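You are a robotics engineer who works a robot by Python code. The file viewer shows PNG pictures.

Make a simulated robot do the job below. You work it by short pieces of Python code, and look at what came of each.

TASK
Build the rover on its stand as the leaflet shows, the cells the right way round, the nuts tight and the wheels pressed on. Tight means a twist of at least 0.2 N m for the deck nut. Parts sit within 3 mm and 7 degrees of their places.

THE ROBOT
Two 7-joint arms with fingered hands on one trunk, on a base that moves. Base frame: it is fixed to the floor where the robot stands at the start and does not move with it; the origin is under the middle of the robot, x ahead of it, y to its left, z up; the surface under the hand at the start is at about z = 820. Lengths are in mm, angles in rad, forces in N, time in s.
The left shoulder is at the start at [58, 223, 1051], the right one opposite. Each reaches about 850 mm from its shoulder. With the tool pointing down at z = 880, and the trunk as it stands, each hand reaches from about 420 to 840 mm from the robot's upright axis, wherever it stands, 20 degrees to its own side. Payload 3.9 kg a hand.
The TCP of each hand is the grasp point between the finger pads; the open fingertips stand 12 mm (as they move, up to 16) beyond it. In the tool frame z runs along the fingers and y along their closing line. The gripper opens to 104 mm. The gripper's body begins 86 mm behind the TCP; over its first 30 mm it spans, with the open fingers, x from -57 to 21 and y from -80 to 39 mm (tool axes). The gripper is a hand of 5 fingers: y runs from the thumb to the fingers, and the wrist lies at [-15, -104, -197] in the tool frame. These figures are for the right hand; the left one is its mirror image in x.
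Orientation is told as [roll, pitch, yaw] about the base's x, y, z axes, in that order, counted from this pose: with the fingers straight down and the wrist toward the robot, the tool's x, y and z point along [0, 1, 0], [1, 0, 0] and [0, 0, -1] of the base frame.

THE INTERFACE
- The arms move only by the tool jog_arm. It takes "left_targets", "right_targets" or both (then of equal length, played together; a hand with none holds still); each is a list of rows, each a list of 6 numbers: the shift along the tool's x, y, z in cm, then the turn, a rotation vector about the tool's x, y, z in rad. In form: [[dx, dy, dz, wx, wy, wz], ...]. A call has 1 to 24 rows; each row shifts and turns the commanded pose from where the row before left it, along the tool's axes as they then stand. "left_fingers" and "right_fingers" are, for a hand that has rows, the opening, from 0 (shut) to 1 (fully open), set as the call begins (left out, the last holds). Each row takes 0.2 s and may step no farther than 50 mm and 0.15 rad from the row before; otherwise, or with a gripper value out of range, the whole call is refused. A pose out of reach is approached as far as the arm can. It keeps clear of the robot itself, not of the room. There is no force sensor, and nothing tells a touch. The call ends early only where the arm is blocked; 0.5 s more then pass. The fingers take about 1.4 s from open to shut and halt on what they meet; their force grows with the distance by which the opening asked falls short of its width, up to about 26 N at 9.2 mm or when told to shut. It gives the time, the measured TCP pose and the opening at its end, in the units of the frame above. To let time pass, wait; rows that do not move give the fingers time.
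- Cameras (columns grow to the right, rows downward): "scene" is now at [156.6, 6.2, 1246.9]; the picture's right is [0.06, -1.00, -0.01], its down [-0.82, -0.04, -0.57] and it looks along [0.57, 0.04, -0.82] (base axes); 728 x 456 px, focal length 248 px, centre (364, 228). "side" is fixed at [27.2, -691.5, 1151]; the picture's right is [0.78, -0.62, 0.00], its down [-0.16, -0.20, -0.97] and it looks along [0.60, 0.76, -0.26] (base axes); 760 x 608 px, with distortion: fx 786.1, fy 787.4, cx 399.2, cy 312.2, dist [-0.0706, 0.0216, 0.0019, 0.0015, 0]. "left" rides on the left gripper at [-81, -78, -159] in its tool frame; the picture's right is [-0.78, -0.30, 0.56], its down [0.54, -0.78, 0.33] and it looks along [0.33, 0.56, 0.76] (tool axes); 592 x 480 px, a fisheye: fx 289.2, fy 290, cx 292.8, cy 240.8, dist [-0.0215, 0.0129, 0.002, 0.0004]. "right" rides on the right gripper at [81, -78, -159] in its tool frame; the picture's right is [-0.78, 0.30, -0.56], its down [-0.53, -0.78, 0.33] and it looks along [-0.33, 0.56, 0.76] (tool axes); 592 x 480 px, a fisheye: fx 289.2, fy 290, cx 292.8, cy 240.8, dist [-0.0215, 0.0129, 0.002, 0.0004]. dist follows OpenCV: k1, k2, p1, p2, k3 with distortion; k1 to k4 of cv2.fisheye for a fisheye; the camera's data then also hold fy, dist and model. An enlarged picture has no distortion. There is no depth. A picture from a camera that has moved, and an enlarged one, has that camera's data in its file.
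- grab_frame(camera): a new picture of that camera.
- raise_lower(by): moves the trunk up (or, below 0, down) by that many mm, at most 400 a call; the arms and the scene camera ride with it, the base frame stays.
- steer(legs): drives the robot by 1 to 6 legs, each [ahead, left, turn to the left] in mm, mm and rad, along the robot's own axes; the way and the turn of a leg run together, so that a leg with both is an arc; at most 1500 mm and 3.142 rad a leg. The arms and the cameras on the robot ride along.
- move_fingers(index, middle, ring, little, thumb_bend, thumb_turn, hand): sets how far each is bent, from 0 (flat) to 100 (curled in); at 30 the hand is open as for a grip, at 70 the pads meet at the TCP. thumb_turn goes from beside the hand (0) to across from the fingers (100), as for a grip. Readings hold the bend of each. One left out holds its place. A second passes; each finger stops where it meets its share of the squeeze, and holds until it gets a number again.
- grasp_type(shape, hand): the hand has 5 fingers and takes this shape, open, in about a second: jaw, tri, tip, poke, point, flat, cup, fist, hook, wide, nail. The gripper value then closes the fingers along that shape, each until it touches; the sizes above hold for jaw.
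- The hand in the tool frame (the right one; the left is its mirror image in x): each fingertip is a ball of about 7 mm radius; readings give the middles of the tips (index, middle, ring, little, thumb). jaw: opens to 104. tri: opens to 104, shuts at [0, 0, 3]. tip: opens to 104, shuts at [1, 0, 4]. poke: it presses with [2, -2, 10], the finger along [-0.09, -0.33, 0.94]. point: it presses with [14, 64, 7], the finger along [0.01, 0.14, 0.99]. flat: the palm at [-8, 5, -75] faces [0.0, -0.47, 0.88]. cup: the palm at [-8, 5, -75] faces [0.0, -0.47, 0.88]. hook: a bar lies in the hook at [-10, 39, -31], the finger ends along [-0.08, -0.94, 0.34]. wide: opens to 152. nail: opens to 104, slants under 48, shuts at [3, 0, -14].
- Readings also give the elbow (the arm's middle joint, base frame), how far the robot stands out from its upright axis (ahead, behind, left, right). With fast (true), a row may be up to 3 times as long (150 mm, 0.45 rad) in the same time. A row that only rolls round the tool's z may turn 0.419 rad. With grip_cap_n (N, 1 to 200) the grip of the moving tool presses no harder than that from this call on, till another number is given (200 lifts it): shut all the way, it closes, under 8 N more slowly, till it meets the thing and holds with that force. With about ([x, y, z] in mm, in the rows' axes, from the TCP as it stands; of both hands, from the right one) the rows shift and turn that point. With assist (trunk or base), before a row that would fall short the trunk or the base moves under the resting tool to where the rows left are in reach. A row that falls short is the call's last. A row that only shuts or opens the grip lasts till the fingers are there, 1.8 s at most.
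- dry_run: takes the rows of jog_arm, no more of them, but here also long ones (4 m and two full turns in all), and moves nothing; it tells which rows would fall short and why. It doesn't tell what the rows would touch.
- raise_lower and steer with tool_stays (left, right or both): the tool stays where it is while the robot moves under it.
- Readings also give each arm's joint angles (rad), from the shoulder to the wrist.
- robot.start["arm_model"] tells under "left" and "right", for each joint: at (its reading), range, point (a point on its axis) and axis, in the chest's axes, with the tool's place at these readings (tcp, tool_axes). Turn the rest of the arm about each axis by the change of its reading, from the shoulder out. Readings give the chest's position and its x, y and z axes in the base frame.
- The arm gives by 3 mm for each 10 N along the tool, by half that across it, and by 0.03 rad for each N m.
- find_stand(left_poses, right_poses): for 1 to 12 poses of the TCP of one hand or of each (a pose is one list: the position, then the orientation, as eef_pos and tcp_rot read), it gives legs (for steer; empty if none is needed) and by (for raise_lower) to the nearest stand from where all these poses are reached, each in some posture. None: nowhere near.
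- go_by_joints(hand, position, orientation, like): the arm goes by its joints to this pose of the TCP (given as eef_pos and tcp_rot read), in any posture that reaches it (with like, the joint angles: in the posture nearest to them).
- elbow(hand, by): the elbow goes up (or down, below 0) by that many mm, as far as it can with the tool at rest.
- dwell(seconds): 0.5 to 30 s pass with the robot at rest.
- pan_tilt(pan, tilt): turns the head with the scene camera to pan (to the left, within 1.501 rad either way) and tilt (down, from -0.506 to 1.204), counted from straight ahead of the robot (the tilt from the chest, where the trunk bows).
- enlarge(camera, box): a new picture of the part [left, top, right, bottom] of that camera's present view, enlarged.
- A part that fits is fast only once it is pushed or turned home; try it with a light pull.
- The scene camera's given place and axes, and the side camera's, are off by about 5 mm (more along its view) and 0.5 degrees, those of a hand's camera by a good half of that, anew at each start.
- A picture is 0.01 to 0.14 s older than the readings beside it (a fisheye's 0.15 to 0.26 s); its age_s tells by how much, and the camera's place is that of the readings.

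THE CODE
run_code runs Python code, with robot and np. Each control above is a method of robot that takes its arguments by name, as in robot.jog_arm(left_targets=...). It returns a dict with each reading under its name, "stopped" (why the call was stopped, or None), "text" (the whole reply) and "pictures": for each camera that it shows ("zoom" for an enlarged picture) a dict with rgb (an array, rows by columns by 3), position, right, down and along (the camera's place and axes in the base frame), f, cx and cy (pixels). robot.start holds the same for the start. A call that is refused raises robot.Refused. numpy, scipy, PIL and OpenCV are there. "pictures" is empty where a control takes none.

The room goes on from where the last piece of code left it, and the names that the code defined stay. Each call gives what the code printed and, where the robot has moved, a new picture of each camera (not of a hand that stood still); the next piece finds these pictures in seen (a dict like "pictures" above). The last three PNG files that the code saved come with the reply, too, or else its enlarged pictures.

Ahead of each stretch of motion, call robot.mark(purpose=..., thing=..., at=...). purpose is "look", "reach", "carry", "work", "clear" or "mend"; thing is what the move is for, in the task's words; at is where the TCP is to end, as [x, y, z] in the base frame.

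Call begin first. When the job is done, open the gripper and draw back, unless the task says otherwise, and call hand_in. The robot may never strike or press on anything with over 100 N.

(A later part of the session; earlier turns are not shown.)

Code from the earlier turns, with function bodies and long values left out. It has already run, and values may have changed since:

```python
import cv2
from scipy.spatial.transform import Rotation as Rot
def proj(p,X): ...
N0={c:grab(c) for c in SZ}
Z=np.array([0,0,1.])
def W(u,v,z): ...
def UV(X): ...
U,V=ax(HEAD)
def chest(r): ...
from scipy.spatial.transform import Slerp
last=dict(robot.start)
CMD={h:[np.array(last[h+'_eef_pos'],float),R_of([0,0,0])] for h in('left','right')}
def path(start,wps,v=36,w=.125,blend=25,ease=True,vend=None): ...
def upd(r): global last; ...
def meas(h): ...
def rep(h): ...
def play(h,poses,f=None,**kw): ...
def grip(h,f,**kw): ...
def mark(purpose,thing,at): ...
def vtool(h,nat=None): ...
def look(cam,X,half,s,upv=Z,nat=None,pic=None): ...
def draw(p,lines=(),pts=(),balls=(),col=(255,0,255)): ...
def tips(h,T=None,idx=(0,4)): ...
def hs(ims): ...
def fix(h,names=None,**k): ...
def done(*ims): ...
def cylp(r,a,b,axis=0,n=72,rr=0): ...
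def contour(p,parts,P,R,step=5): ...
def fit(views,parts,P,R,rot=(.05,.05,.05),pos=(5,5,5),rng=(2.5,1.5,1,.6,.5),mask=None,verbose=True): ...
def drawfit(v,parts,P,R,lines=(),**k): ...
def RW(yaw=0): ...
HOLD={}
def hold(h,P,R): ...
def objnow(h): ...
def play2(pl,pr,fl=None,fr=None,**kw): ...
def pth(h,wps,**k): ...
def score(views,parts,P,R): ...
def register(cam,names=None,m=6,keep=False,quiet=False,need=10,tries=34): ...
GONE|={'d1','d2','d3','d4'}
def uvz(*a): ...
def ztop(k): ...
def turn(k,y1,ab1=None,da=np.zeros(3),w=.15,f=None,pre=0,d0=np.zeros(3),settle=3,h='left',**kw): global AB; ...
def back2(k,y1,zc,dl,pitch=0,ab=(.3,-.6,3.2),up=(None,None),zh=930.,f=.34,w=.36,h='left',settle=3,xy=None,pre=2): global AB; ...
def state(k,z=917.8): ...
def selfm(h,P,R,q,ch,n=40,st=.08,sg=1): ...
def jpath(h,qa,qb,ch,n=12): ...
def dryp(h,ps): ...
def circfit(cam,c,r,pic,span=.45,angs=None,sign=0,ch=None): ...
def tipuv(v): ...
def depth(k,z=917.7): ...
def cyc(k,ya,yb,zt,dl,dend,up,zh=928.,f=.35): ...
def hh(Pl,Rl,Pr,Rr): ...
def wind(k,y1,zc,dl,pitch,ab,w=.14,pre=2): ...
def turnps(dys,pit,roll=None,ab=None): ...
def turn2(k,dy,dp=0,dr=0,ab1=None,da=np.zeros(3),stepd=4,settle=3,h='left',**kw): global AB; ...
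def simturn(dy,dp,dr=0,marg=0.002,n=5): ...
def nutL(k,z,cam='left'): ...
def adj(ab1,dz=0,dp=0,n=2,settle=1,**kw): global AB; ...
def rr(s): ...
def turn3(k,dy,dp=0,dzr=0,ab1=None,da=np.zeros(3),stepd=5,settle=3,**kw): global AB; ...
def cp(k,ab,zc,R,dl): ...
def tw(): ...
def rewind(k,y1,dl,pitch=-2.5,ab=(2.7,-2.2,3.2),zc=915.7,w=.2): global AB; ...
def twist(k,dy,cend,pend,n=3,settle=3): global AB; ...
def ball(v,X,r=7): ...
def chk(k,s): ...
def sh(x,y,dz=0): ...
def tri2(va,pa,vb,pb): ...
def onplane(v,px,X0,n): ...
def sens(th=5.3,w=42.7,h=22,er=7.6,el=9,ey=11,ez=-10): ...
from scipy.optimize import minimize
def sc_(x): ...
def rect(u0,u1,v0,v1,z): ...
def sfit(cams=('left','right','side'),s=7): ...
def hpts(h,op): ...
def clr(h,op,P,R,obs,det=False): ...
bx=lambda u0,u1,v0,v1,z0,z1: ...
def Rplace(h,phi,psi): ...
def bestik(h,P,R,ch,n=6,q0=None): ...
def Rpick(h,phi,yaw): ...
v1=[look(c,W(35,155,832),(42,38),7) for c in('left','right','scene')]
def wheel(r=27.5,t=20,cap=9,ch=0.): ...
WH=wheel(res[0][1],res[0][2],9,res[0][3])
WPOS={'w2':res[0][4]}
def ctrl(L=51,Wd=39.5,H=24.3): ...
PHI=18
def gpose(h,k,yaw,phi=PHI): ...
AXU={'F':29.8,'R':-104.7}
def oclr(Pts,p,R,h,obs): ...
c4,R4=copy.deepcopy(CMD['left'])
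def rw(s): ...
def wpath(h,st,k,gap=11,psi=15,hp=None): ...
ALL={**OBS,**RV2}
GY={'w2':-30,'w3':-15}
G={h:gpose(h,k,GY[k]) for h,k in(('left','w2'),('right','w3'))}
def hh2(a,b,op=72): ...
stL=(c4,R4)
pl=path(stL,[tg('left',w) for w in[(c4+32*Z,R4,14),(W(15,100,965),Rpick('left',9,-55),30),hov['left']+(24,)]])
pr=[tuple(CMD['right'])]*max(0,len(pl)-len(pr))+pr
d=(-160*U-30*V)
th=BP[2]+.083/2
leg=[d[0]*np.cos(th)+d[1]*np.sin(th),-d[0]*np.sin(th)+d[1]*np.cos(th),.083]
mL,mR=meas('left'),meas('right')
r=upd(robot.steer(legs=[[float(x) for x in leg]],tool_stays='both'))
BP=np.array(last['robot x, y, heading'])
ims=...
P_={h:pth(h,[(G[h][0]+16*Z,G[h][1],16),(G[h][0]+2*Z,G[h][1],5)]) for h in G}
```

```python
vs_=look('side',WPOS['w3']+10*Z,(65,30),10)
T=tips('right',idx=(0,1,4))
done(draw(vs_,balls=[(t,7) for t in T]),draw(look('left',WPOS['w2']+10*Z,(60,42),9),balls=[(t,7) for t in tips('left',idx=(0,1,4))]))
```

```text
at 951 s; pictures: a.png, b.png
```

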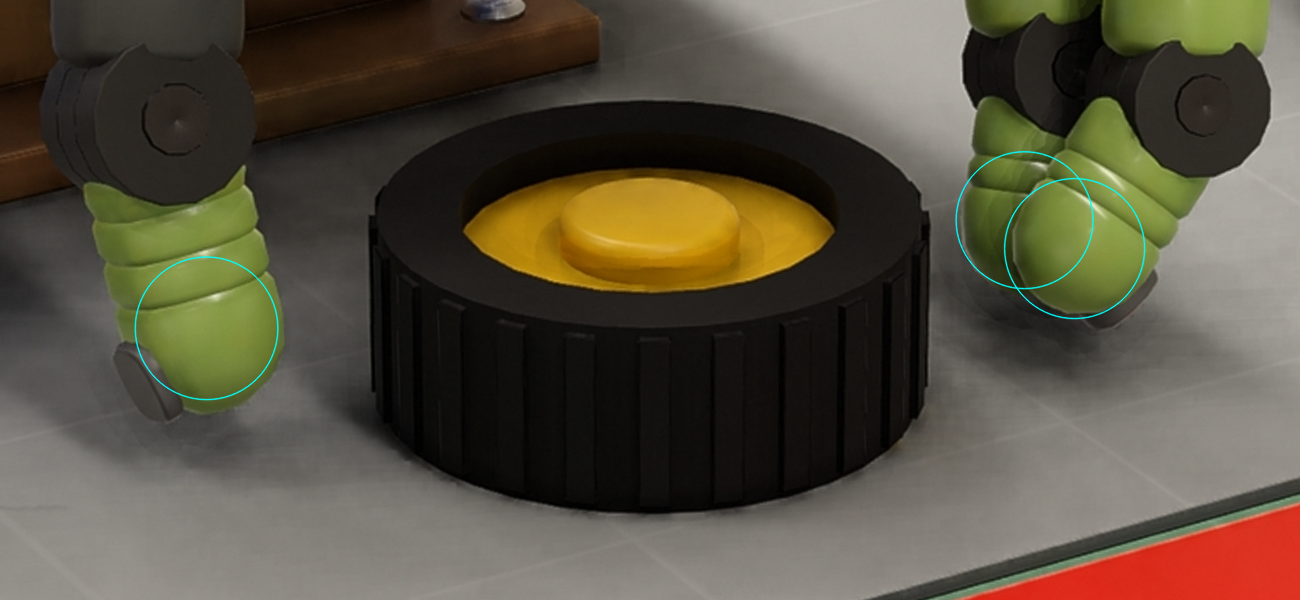

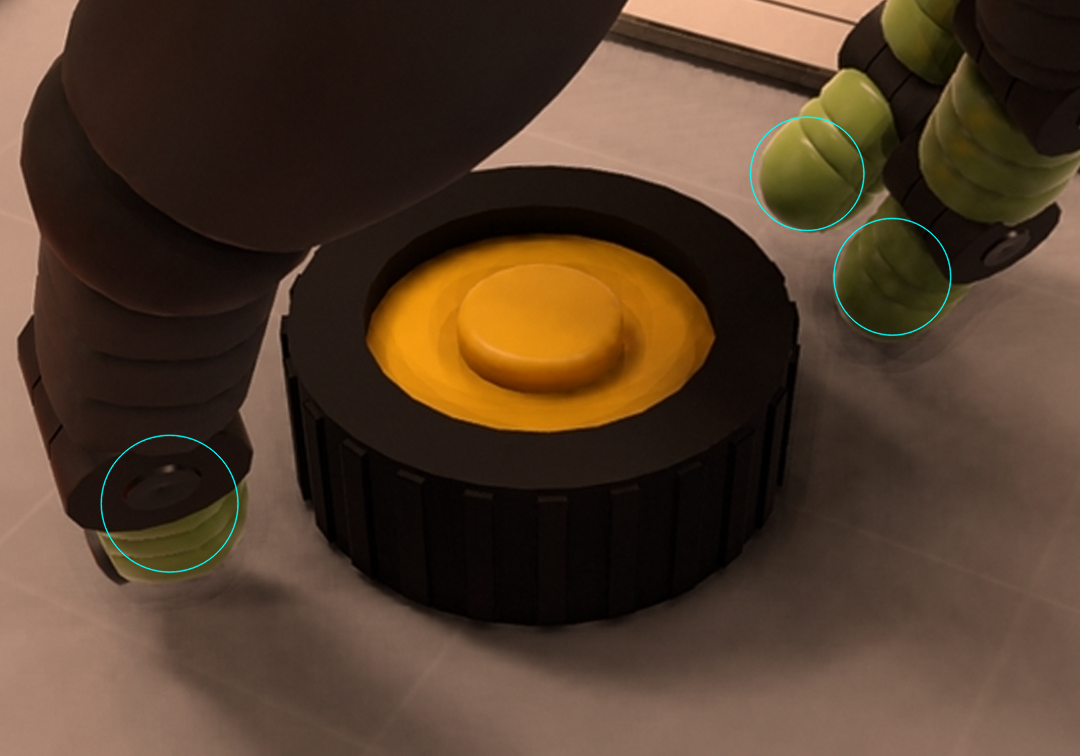

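```python
P_={h:path(CMD[h],[(CMD[h][0]+d,CMD[h][1])],v=2) for h,d in(('left',uvz(-.3,.2,-1.8)),('right',uvz(1,1,-1.6)))}
play2(P_['left'],P_['right'])
play2([tuple(CMD['left'])],[tuple(CMD['right'])],fl=0,fr=0,grip_cap_n=16)
print(last['left_fingertips'],last['right_fingertips'])
fix('left');register('scene',quiet=True);register('side',quiet=True);register('right')
ims=[];WN={}
for h,k,cs in(('left','w2',('left','scene')),('right','w3',('side','scene'))):
    vw=[look(c,WPOS[k]+10*Z,(42,38),5.5) for c in cs]
    WN[h]=fit(vw,WH,WPOS[k],RW(0),rot=(.02,.02,.001),pos=(2,2,.5),rng=(2,1.5,1,.5));ims+=[drawfit(v,WH,*WN[h]) for v in vw];hold(h,*WN[h])
done(hs(ims))
```

```text
left t 952.3 cmd [ 33.44 157.42 836.45] meas-cmd [-3.11 -5.24  0.15] rot(mrad) [ 2.6 -5.7 -0.2] w 74.6 q [ 2.06  0.56 -2.1   1.67  1.09 -0.84  0.76]
right t 952.3 cmd [   7.   -119.47  835.64] meas-cmd [-3.58 -4.72 -0.04] rot(mrad) [-0.7  3.7  5.4] w 72.5 q [ 1.92  0.36 -1.89  1.56  1.06 -1.52  1.41]
left t 954.3 cmd [ 33.44 157.42 836.45] meas-cmd [-3.13 -5.14  0.15] rot(mrad) [ 2.6 -5.7 -0.2] w 47.1 q [ 2.06  0.56 -2.1   1.67  1.09 -0.84  0.76]
right t 954.3 cmd [   7.   -119.47  835.64] meas-cmd [-3.42 -4.48  0.16] rot(mrad) [-0.9  2.7  5.4] w 46.6 q [ 1.92  0.36 -1.89  1.56  1.06 -1.52  1.41]
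[[-9.4, 29.1, 4.1], [9.3, 28.8, 3.4], [25.5, -6.4, -58.3], [36.2, -8.1, -63.9], [0.3, -33.9, 3.5]] [[9.2, 29.5, 4.4], [-8.4, 30.3, 3.1], [-25.0, -6.7, -60.8], [-36.4, -7.6, -66.6], [-0.1, -34.4, 3.1]]
left reg n 9 med 0.06 bad [] e [-0.8  -0.7   2.06]
left true [ 32.35 153.28 836.19] true-cmd [-1.08 -4.14 -0.26] rot mrad [ 1.4 -3.3 -1.1]
right too few landmarks ['G1_0']
fit [ 31.6  154.6  820.92] drot deg [-0.81 -0.65 -0.  ] inl [0.21, 0.17]
in tool [-4.01 -1.36 14.75]
fit [   4.13 -124.5   821.36] drot deg [ 0.52  0.23 -0.  ] inl [0.41, 0.51]
in tool [ 4.88 -1.32 15.44]
at 954 s; pictures: scene, right, left, side, a.png
```

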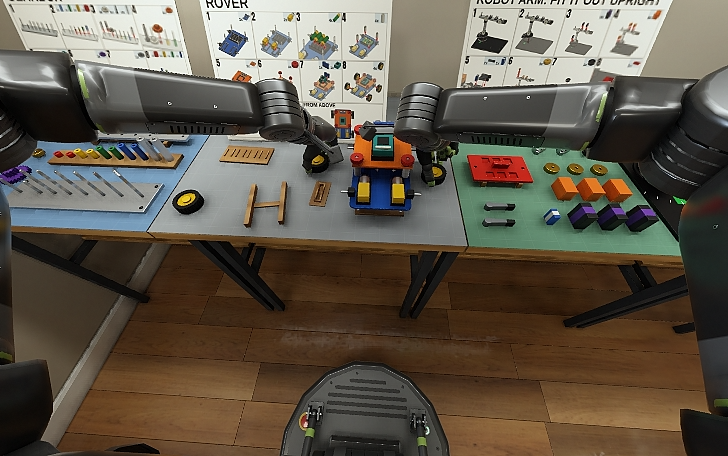

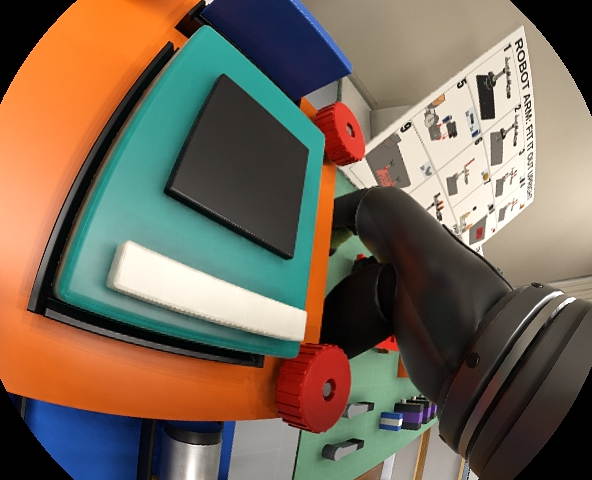

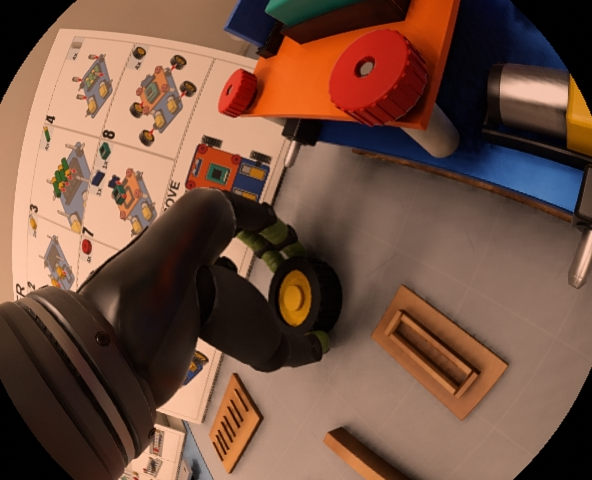

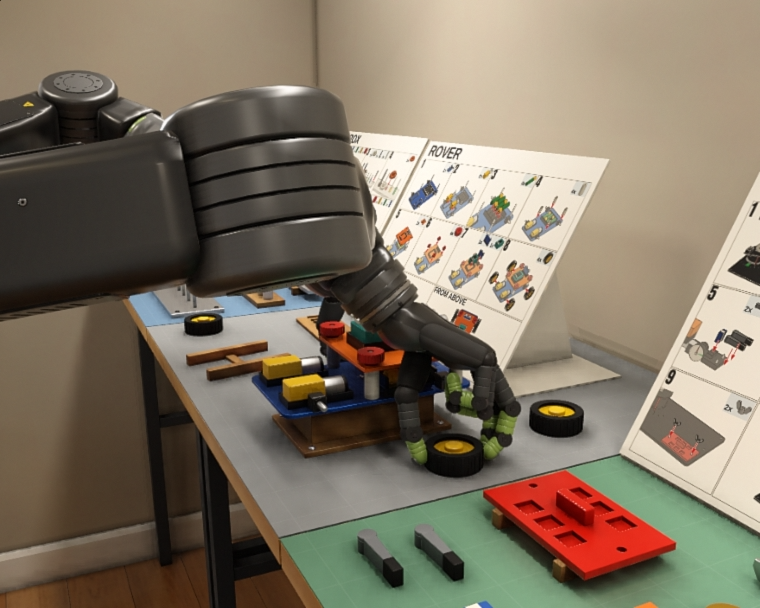

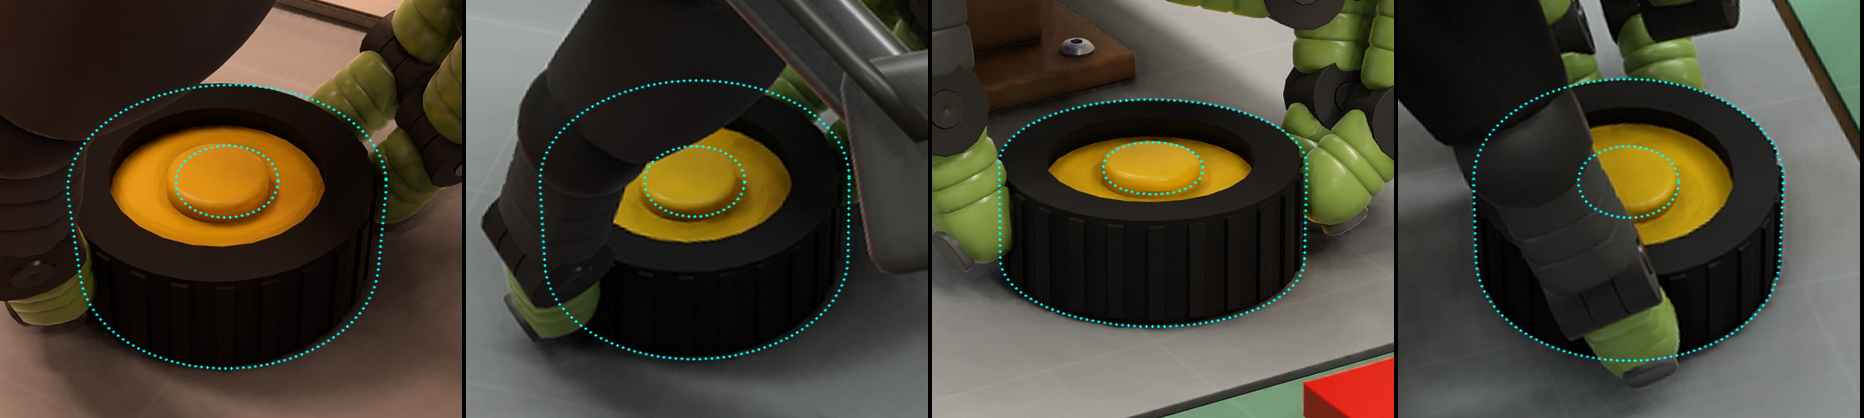

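```python
_contour=globals().get('_contour',contour)
def contour(p,parts,P,R,step=5): return parts(p,P,R,step) if callable(parts) else _contour(p,parts,P,R,step)
WD=dict(r=27.55,t=19.6,ri=19.,zh=15.8,rc=9.,zc=19.6,zi=3.)
def circ(r,z,n=120): a=np.linspace(0,2*np.pi,n,endpoint=False);return np.c_[r*np.cos(a),r*np.sin(a),np.full(n,z)]
def mkwheel(r,t,ri,zh,rc,zc,zi):
    def f(v,P,R,step=5):
        Q,N,_=_contour(v,[cylp(r,0,t,2,rr=.8)],P,R,step);Qs=[Q];Ns=[N];c=R.T@(v['position']-P)
        if c[2]>t+5 or c[2]<-5:
            out=c[2]>0;A,B=(circ(ri,t),circ(ri,zh)) if out else (circ(ri,0),circ(ri,zi))
            for a,b in((A,B),(B,A)):
                ua,ub=proj(v,P+a@R.T),proj(v,P+b@R.T).astype(np.float32);ins=np.array([cv2.pointPolygonTest(ub,tuple(map(float,x)),True)>1 for x in ua])
                tn=np.roll(ua,-1,0)-np.roll(ua,1,0);n=np.c_[tn[:,1],-tn[:,0]];n/=np.linalg.norm(n,axis=1)[:,None];Qs+=[a[ins]]*2;Ns+=[n[ins]]*2
            if out:
                Q,N,_=_contour(v,[np.vstack([cylp(rc,zc-3,zc,2,rr=1.2),circ(rc,zh+.6)])],P,R,step);Qs.append(Q);Ns.append(N)
        return np.vstack(Qs),np.vstack(Ns),None
    return f
p0=W(33.05,154.85,820.7);keys=['r','t','ri','zh','rc','zc']
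def sc_(x): return -score(v1,mkwheel(**{**WD,**dict(zip(keys,x))}),p0+uvz(x[6],x[7],0),RW(0))
x0=np.array([WD[k] for k in keys]+[0,0]);x=minimize(sc_,x0,method='Powell',options=dict(xtol=.02,ftol=1e-3,maxfev=600,direc=np.eye(8)*.3),bounds=[(a-1,a+1) for a in x0]).x;print(x,sc_(x0),sc_(x))
WD.update(zip(keys,x));WH2=mkwheel(**WD)
a,b=fit(v1,WH2,p0,RW(0),rot=(.05,.05,.001))
def wfit(vw,P,R,sp=1.5,**k):
    best=None
    for d in[(0,0,0),(sp,0,0),(-sp,0,0),(0,sp,0),(0,-sp,0),(0,0,sp),(0,0,-sp)]:
        p,r=fit(vw,WH2,P+uvz(*d),R,verbose=False,**{**dict(rot=(.05,.05,.001),pos=(3,3,3),rng=(2,1.2,.7,.5)),**k});s=score(vw,WH2,p,r)
        if best is None or s>best[0]: best=(s,p,r)
    return fit(vw,WH2,best[1],best[2],**{**dict(rot=(.05,.05,.001),pos=(3,3,3)),**k,'rng':(.5,)})
ims=[]
for h,k,cs in(('left','w2',('left','scene')),('right','w3',('side','scene'))):
    vw=[look(c,WPOS[k]+10*Z,(42,38),5.5) for c in cs]
    WN[h]=wfit(vw,*WN[h]);ims+=[drawfit(v,WH2,*WN[h]) for v in vw];hold(h,*WN[h]);print(np.degrees([WN[h][1][:,2]@U,WN[h][1][:,2]@V]))
done(hs(ims),hs([drawfit(v,WH2,a,b) for v in v1]))
```

```text
[27.81 19.42 19.01 15.25  8.65 20.15 -0.15 -0.14] -50.15542 -54.91397
fit [ 32.72 154.6  821.37] drot deg [-0.3  0.1 -0. ] inl [0.7, 0.7, 0.74]
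fit [ 29.66 155.44 821.91] drot deg [-0.01  0.05  0.  ] inl [0.54, 0.34]
in tool [-3.92 -3.46 13.73]
[0.51 0.94]
fit [   3.71 -124.61  821.76] drot deg [-0.  0.  0.] inl [0.66, 0.48]
in tool [ 4.56 -1.69 15.11]
[0.31 0.74]
at 954 s; pictures: a.png, b.png
```

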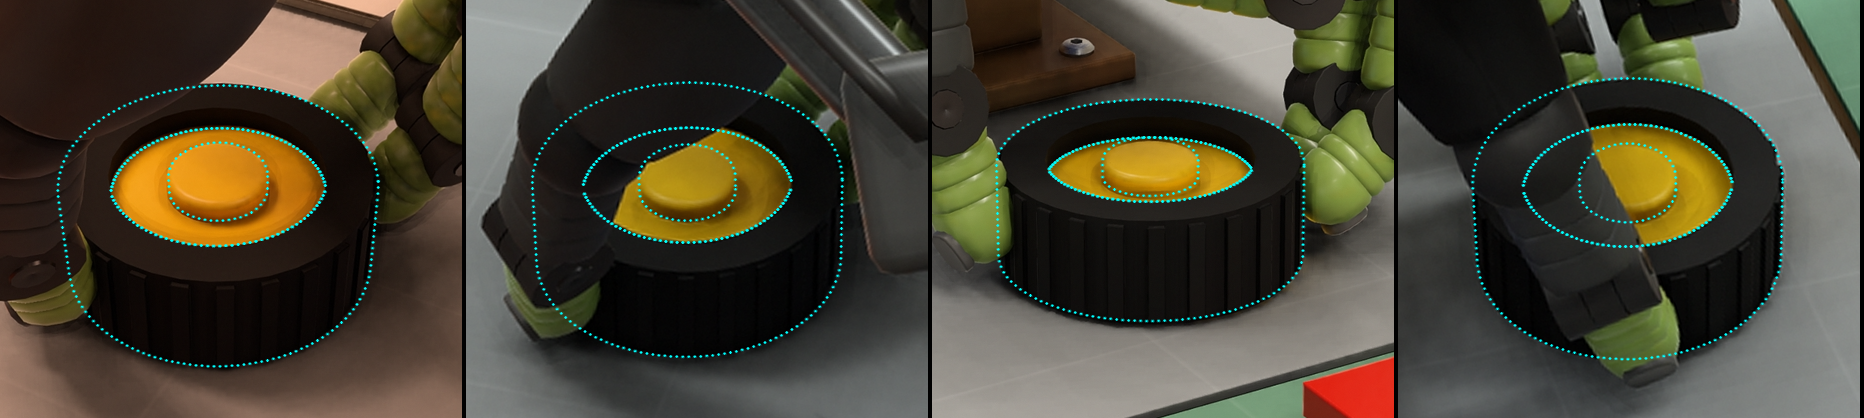

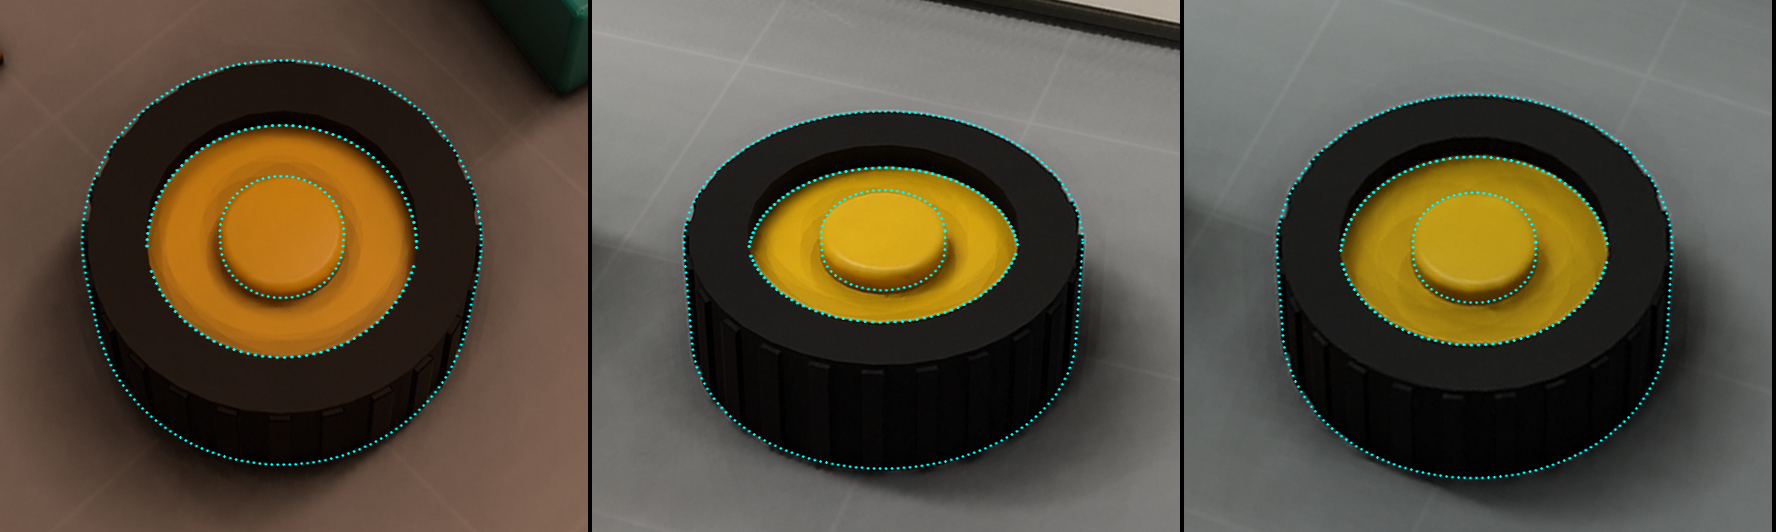

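```python
WD.update(t=20.0,zh=15.85,zc=20.3,r=27.65,rc=8.8);WH2=mkwheel(**WD)
SG={'left':1,'right':-1};PSI=10
def align(a,b): c=np.cross(a,b);return Rot.from_rotvec(c/max(np.linalg.norm(c),1e-9)*np.arctan2(np.linalg.norm(c),a@b)).as_matrix()
def wtool(h,X,axis=None):
    R=Rplace(h,PHI,PSI);R=align(R@HOLD[h][1][:,2],SG[h]*V if axis is None else axis)@R;return X-R@HOLD[h][0],R
def wcarry(h,k,gap=14,lift=30):
    s=SG[h];st=vtool(h);e=wtool(h,W(AXU[k],s*(79+gap),879));e2=wtool(h,W(AXU[k],s*(79+gap+16),880))
    mid=Slerp([0,1],Rot.from_matrix([st[1],e[1]]))(.6).as_matrix();a=UV(st[0])
    return [(st[0]+uvz(0,s*4,lift),st[1],14),(W(.4*a[0]+.6*AXU[k],s*max(150,.5*abs(a[1])+70),902),mid),e2+(20,),e+(8,)]
WPT=np.vstack([cylp(28,0,20,2),cylp(14,0,20,2,n=12)])
for h in G: HOLD[h]=(HOLD[h][0]+.6*HOLD[h][1][:,2]*-1,HOLD[h][1])
P_={h:pth(h,wcarry(h,'F'),w=.13) for h in G};ok=True
for h in G:
    print(h,len(P_[h]),dryp(h,P_[h]));a=min(clr(h,57,p,R,ALL) for p,R in P_[h][2:]);b=min(oclr(WPT,p,R,h,ALL) for p,R in P_[h][2:]);print(a,b);ok&=a[0]>8 and b[0]>5
if ok:
    mark('carry','front wheels',P_['left'][-1][0])
    n=max(len(P_[h]) for h in G)+2
    play2(*[P_[h]+[P_[h][-1]]*(n-len(P_[h])) for h in('left','right')])
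    print(UV(last['left_elbow']),UV(last['right_elbow']),last['left_fingertips'],last['right_fingertips'])
    fix('left');fix('right');register('scene');register('side')
    done(*[hs([drawfit(look(c,objnow(h)[0],(48,42),5),WH2,*objnow(h)) for c in cs]) for h,cs in(('left',('left','scene','right')),('right',('right','scene','left','side')))])
else: done()
```

```text
left 19 every row is in reach
(20.6, 'table', 'curl') (17.2, 'ax11')
right 18 every row is in reach
(17.7, 'table', 'curl') (7.4, 'ax1-1')
left t 958.6 cmd [ 34.39 112.01 879.46] meas-cmd [-2.93 -4.49  0.64] rot(mrad) [ 3.1  1.2 -1.4] w 45.0 q [ 1.52  0.87 -1.56  1.52  2.3  -0.33  0.57]
right t 958.6 cmd [  33.13 -103.77  878.25] meas-cmd [-1.45 -4.81 -1.05] rot(mrad) [4.9 0.9 4.1] w 46.2 q [ 1.27  0.86 -1.22  1.5   2.1  -0.46  0.64]
[-314.32  467.57 1001.4 ] [-331.29 -455.1   957.2 ] [[-9.2, 27.9, 4.2], [7.6, 27.5, 4.5], [24.7, -4.3, -65.0], [37.1, -5.3, -70.6], [-1.0, -35.1, 3.9]] [[9.2, 29.5, 4.4], [-9.2, 29.4, 4.0], [-24.3, -4.4, -65.3], [-37.3, -6.2, -70.5], [1.2, -35.0, 3.1]]
left reg n 9 med 0.06 bad [] e [1.16 0.1  1.46]
left true [ 32.74 107.17 880.74] true-cmd [-1.65 -4.84  1.28] rot mrad [-0.7 -1.7 -0.9]
right reg n 10 med 0.04 bad [] e [-0.8  -1.14  0.03]
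right true [  33.41 -109.49  878.95] true-cmd [ 0.29 -5.72  0.71] rot mrad [3.1 2.4 5. ]
scene reg n 10 med 0.04 bad [] e [ 0.71 -0.06 -0.3 ]
side reg n 9 med 0.04 bad [] e [ 0.12 -0.06  0.33]
at 959 s; pictures: scene, right, left, side, a.png, b.png
```

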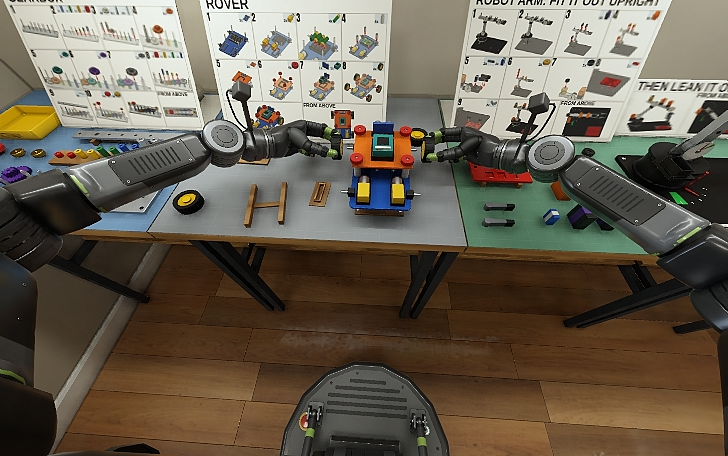

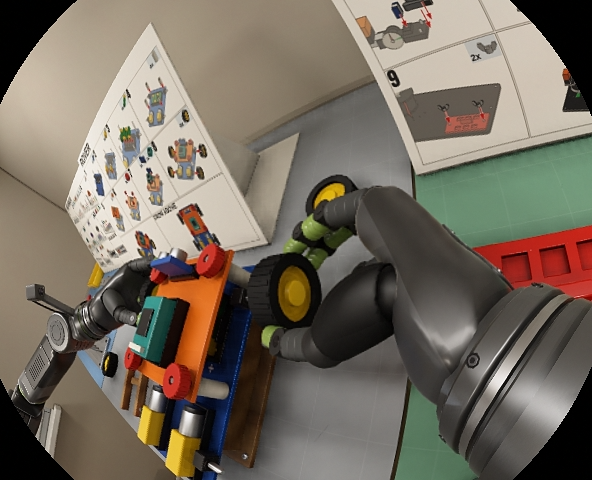

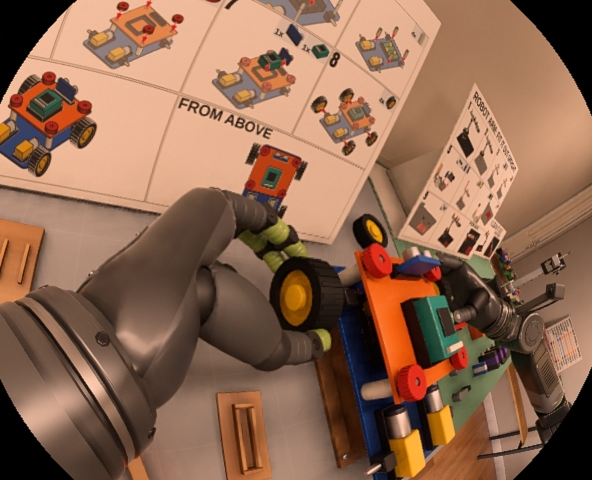

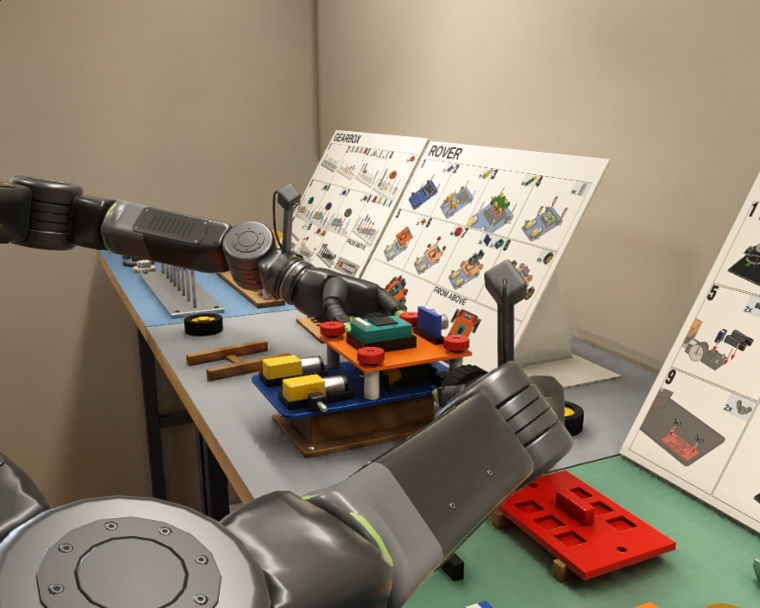

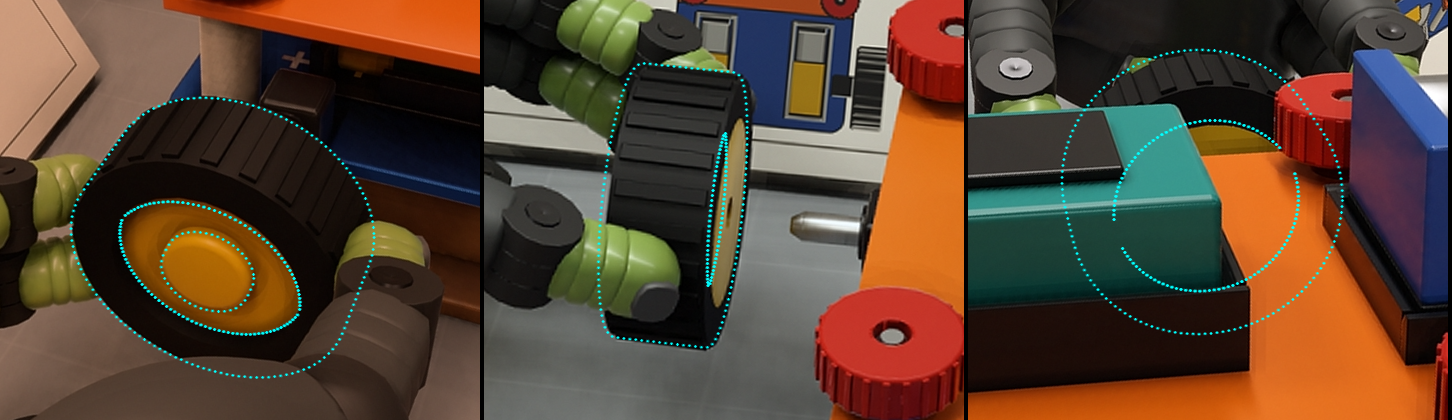

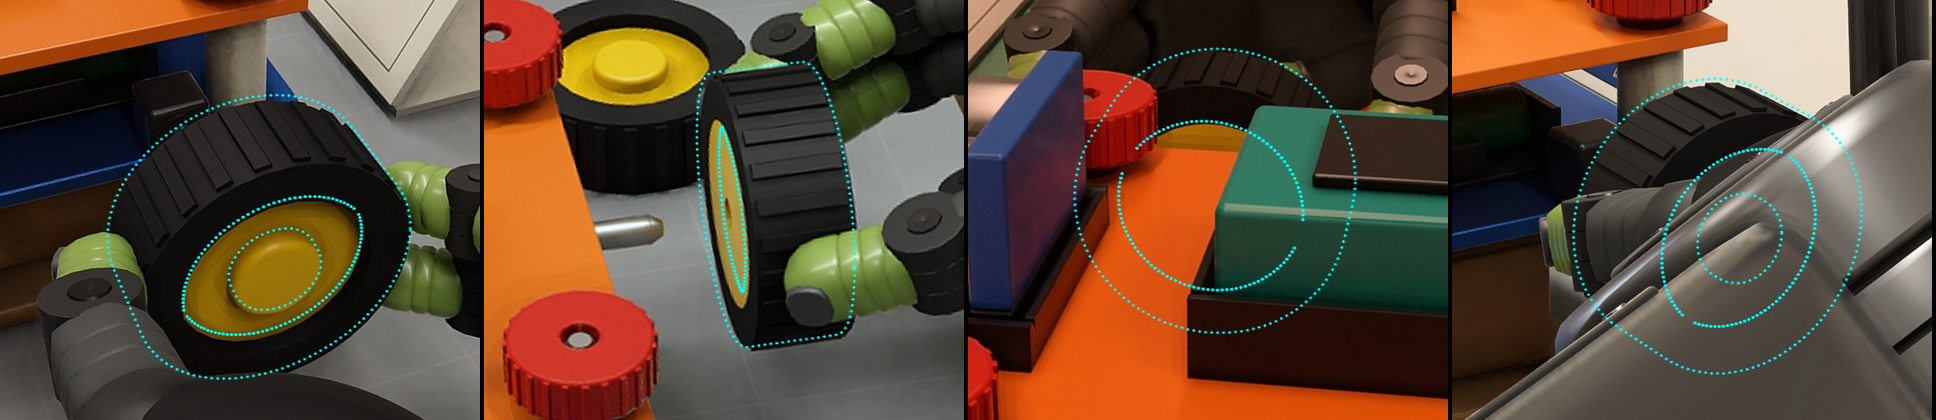

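```python
def mkwheel(r,t,ri,zh,rc,zc,zi):
    def f(v,P,R,step=5):
        Q,N,_=_contour(v,[cylp(r,0,t,2,rr=.8)],P,R,step);Qs=[Q];Ns=[N];c=R.T@(v['position']-P)
        if c[2]>t+5:
            A,B=circ(ri,t),circ(ri,zh)
            for a,b in((A,B),(B,A)):
                ua,ub=proj(v,P+a@R.T),proj(v,P+b@R.T).astype(np.float32);ins=np.array([cv2.pointPolygonTest(ub,tuple(map(float,x)),True)>1 for x in ua])
                tn=np.roll(ua,-1,0)-np.roll(ua,1,0);n=np.c_[tn[:,1],-tn[:,0]];n/=np.linalg.norm(n,axis=1)[:,None];Qs+=[a[ins]]*2;Ns+=[n[ins]]*2
            Q,N,_=_contour(v,[np.vstack([cylp(rc,zc-3,zc,2,rr=1.2),circ(rc,zh+.6)])],P,R,step);Qs.append(Q);Ns.append(N)
        elif c[2]<-20:
            Q,N,_=_contour(v,[circ(ri,zi)],P,R,step/2);Qs.append(Q);Ns.append(N)
        return np.vstack(Qs),np.vstack(Ns),None
    return f
WD['zi']=0.;WH2=mkwheel(**WD)
def axle(s): return [np.vstack([cylp(3,-11.5,-2.6,1),cylp(1.6,-.1,0,1)])*[1,s,1]]     # origin at the tip
def wmeas(k,axes=True,s_=8):
    ims=[];out={}
    for h in('left','right'):
        s=SG[h];p0,r0=objnow(h);vw=[look(h,p0+10*s*V,(40,36),s_),look('scene',p0-4*s*V,(34,36),s_)]
        p,r=wfit(vw,p0,r0);out[h]=(p,r)
        print(h,'axis lean u,z deg',np.degrees([r[:,2]@U,r[2,2]]),'pred',UV(p0))
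        im=[drawfit(v,WH2,p,r,[np.array([p-25*r[:,2],p+25*r[:,2]])]) for v in vw]
        if axes:
            va=look('scene',AXP[k,s],(16,14),14);a,_=fit([va],axle(s),AXP[k,s],RW(0),rot=(.002,.002,.002),pos=(2,2,.02),rng=(2,1,.5));AXP[k,s]=a;im.append(drawfit(va,axle(s),a,RW(0)))
            print('   wheel-axle',UV(p)-UV(a))
        ims.append(hs(im))
    return out,ims
AXP={(k,s):W(AXU[k]-.6,s*79-1,879) for k in 'FR' for s in(1,-1)}
WN,ims=wmeas('F');done(*ims)
```

```text
fit [ 29.47  91.48 879.87] drot deg [ 0. -0.  0.] inl [0.65, 0.89]
left axis lean u,z deg [0.21 1.04] pred [ 29.24  92.3  880.57]
fit [ 28.98  78.67 879.  ] drot deg [-0.01 -0.    0.  ] inl [0.83]
   wheel-axle [ 0.49 12.81  0.87]
fit [ 31.49 -93.93 878.39] drot deg [-0.  0. -0.] inl [0.65, 0.85]
right axis lean u,z deg [-0.16  0.4 ] pred [ 31.8  -93.11 879.19]
fit [ 28.97 -78.94 879.  ] drot deg [0. 0. 0.] inl [0.67]
   wheel-axle [  2.51 -14.99  -0.61]
at 959 s; pictures: a.png, b.png
```

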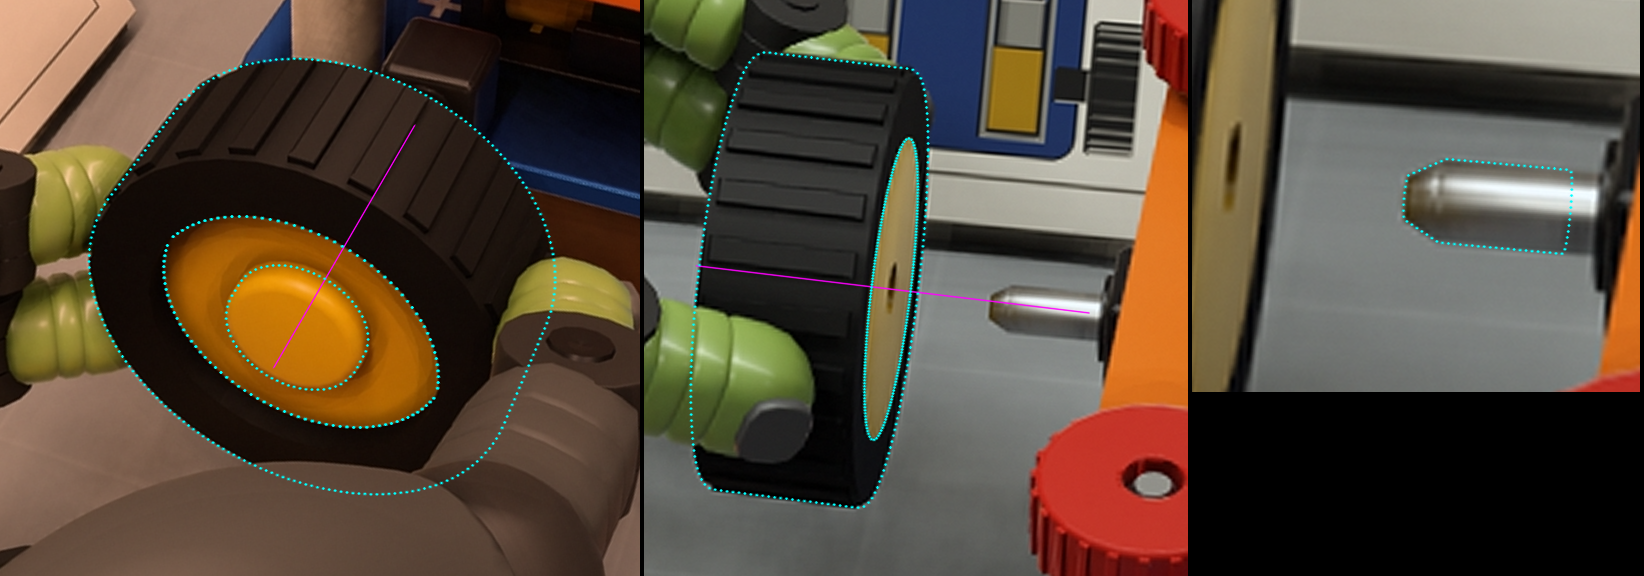

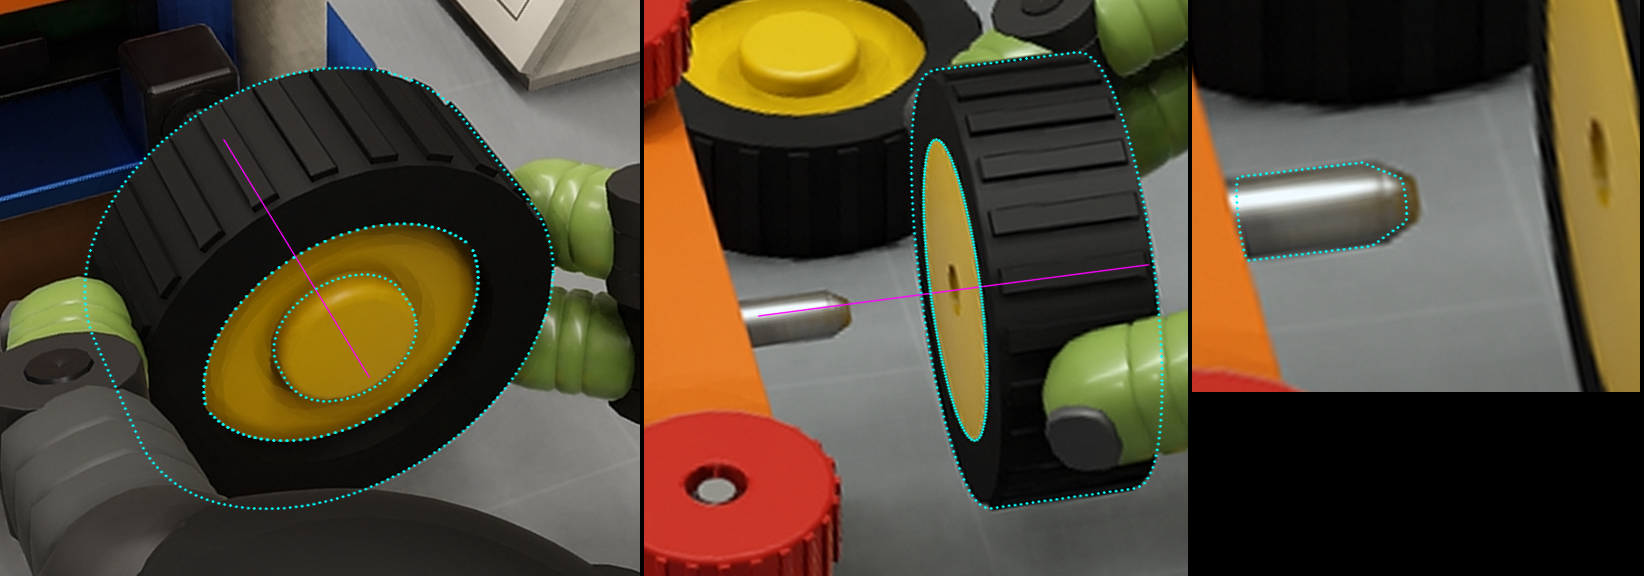

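```python
AXP['F',-1]=W(29.0,-79.8,879);AXP['F',1]=W(29.0,78.6,879)
def wgo(k,gap,v=3,off=None,settle=2,**kw):
    P_={}
    for h in('left','right'):
        g=gap[h] if isinstance(gap,dict) else gap
        P_[h]=pth(h,[wtool(h,AXP[k,SG[h]]+SG[h]*g*V+(off[h] if off else 0))+(v,)])
    n=max(len(p) for p in P_.values())+settle
    play2(*[P_[h]+[P_[h][-1]]*(n-len(P_[h])) for h in('left','right')],**kw)
def wlook(k,axes=False):
    fix('left');fix('right');register('scene',quiet=True);print(last['left_fingertips'][:2],last['left_fingertips'][4],last['right_fingertips'][:2],last['right_fingertips'][4])
    WN,ims=wmeas(k,axes)
    for h in WN: print(h,'wheel-axle',UV(WN[h][0])-UV(AXP[k,SG[h]]))
    return WN,ims
for h in WN: hold(h,*WN[h])
wgo('F',2.5,off={'left':uvz(0,0,0),'right':uvz(.5,0,0)})
WN,ims=wlook('F');done(*ims)
```

```text
in tool [-3.77 -3.11 15.29]
in tool [ 3.69 -1.87 15.14]
left t 960.3 cmd [ 33.86 101.66 878.31] meas-cmd [-4.45 -4.1  -1.61] rot(mrad) [ 2.6 -4.2 -5.7] w 45.0 q [ 1.5   0.85 -1.55  1.53  2.3  -0.3   0.57]
right t 960.3 cmd [ 31.19 -92.14 878.74] meas-cmd [-2.1  -5.85 -0.54] rot(mrad) [-2.1 -1.1 -0.7] w 46.2 q [ 1.29  0.86 -1.25  1.52  2.07 -0.43  0.69]
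left reg n 8 med 0.04 bad [] e [ 2.44 -0.77  2.04]
left true [ 31.09  97.86 878.06] true-cmd [-2.77 -3.8  -0.25] rot mrad [ 1.9 -8.3 -3.2]
right reg n 10 med 0.06 bad [] e [-1.06 -2.03  0.04]
right true [ 30.9  -98.1  879.91] true-cmd [-0.28 -5.96  1.16] rot mrad [-4.2  0.1  2.3]
[[-9.2, 27.9, 4.2], [7.6, 27.5, 4.5]] [-1.0, -35.1, 3.9] [[9.2, 29.5, 4.4], [-9.2, 29.4, 4.0]] [1.2, -35.0, 3.1]
fit [ 27.77  82.27 877.5 ] drot deg [-0.  0. -0.] inl [0.65, 0.88]
left axis lean u,z deg [0.22 0.07] pred [ 27.85  82.15 877.41]
fit [ 29.03 -82.45 879.26] drot deg [-0.  0. -0.] inl [0.66, 0.83]
right axis lean u,z deg [-0.16  0.44] pred [ 28.98 -82.53 879.34]
left wheel-axle [-1.23  3.67 -1.5 ]
right wheel-axle [ 0.03 -2.65  0.26]
at 960 s; pictures: scene, right, left, side, a.png, b.png
```

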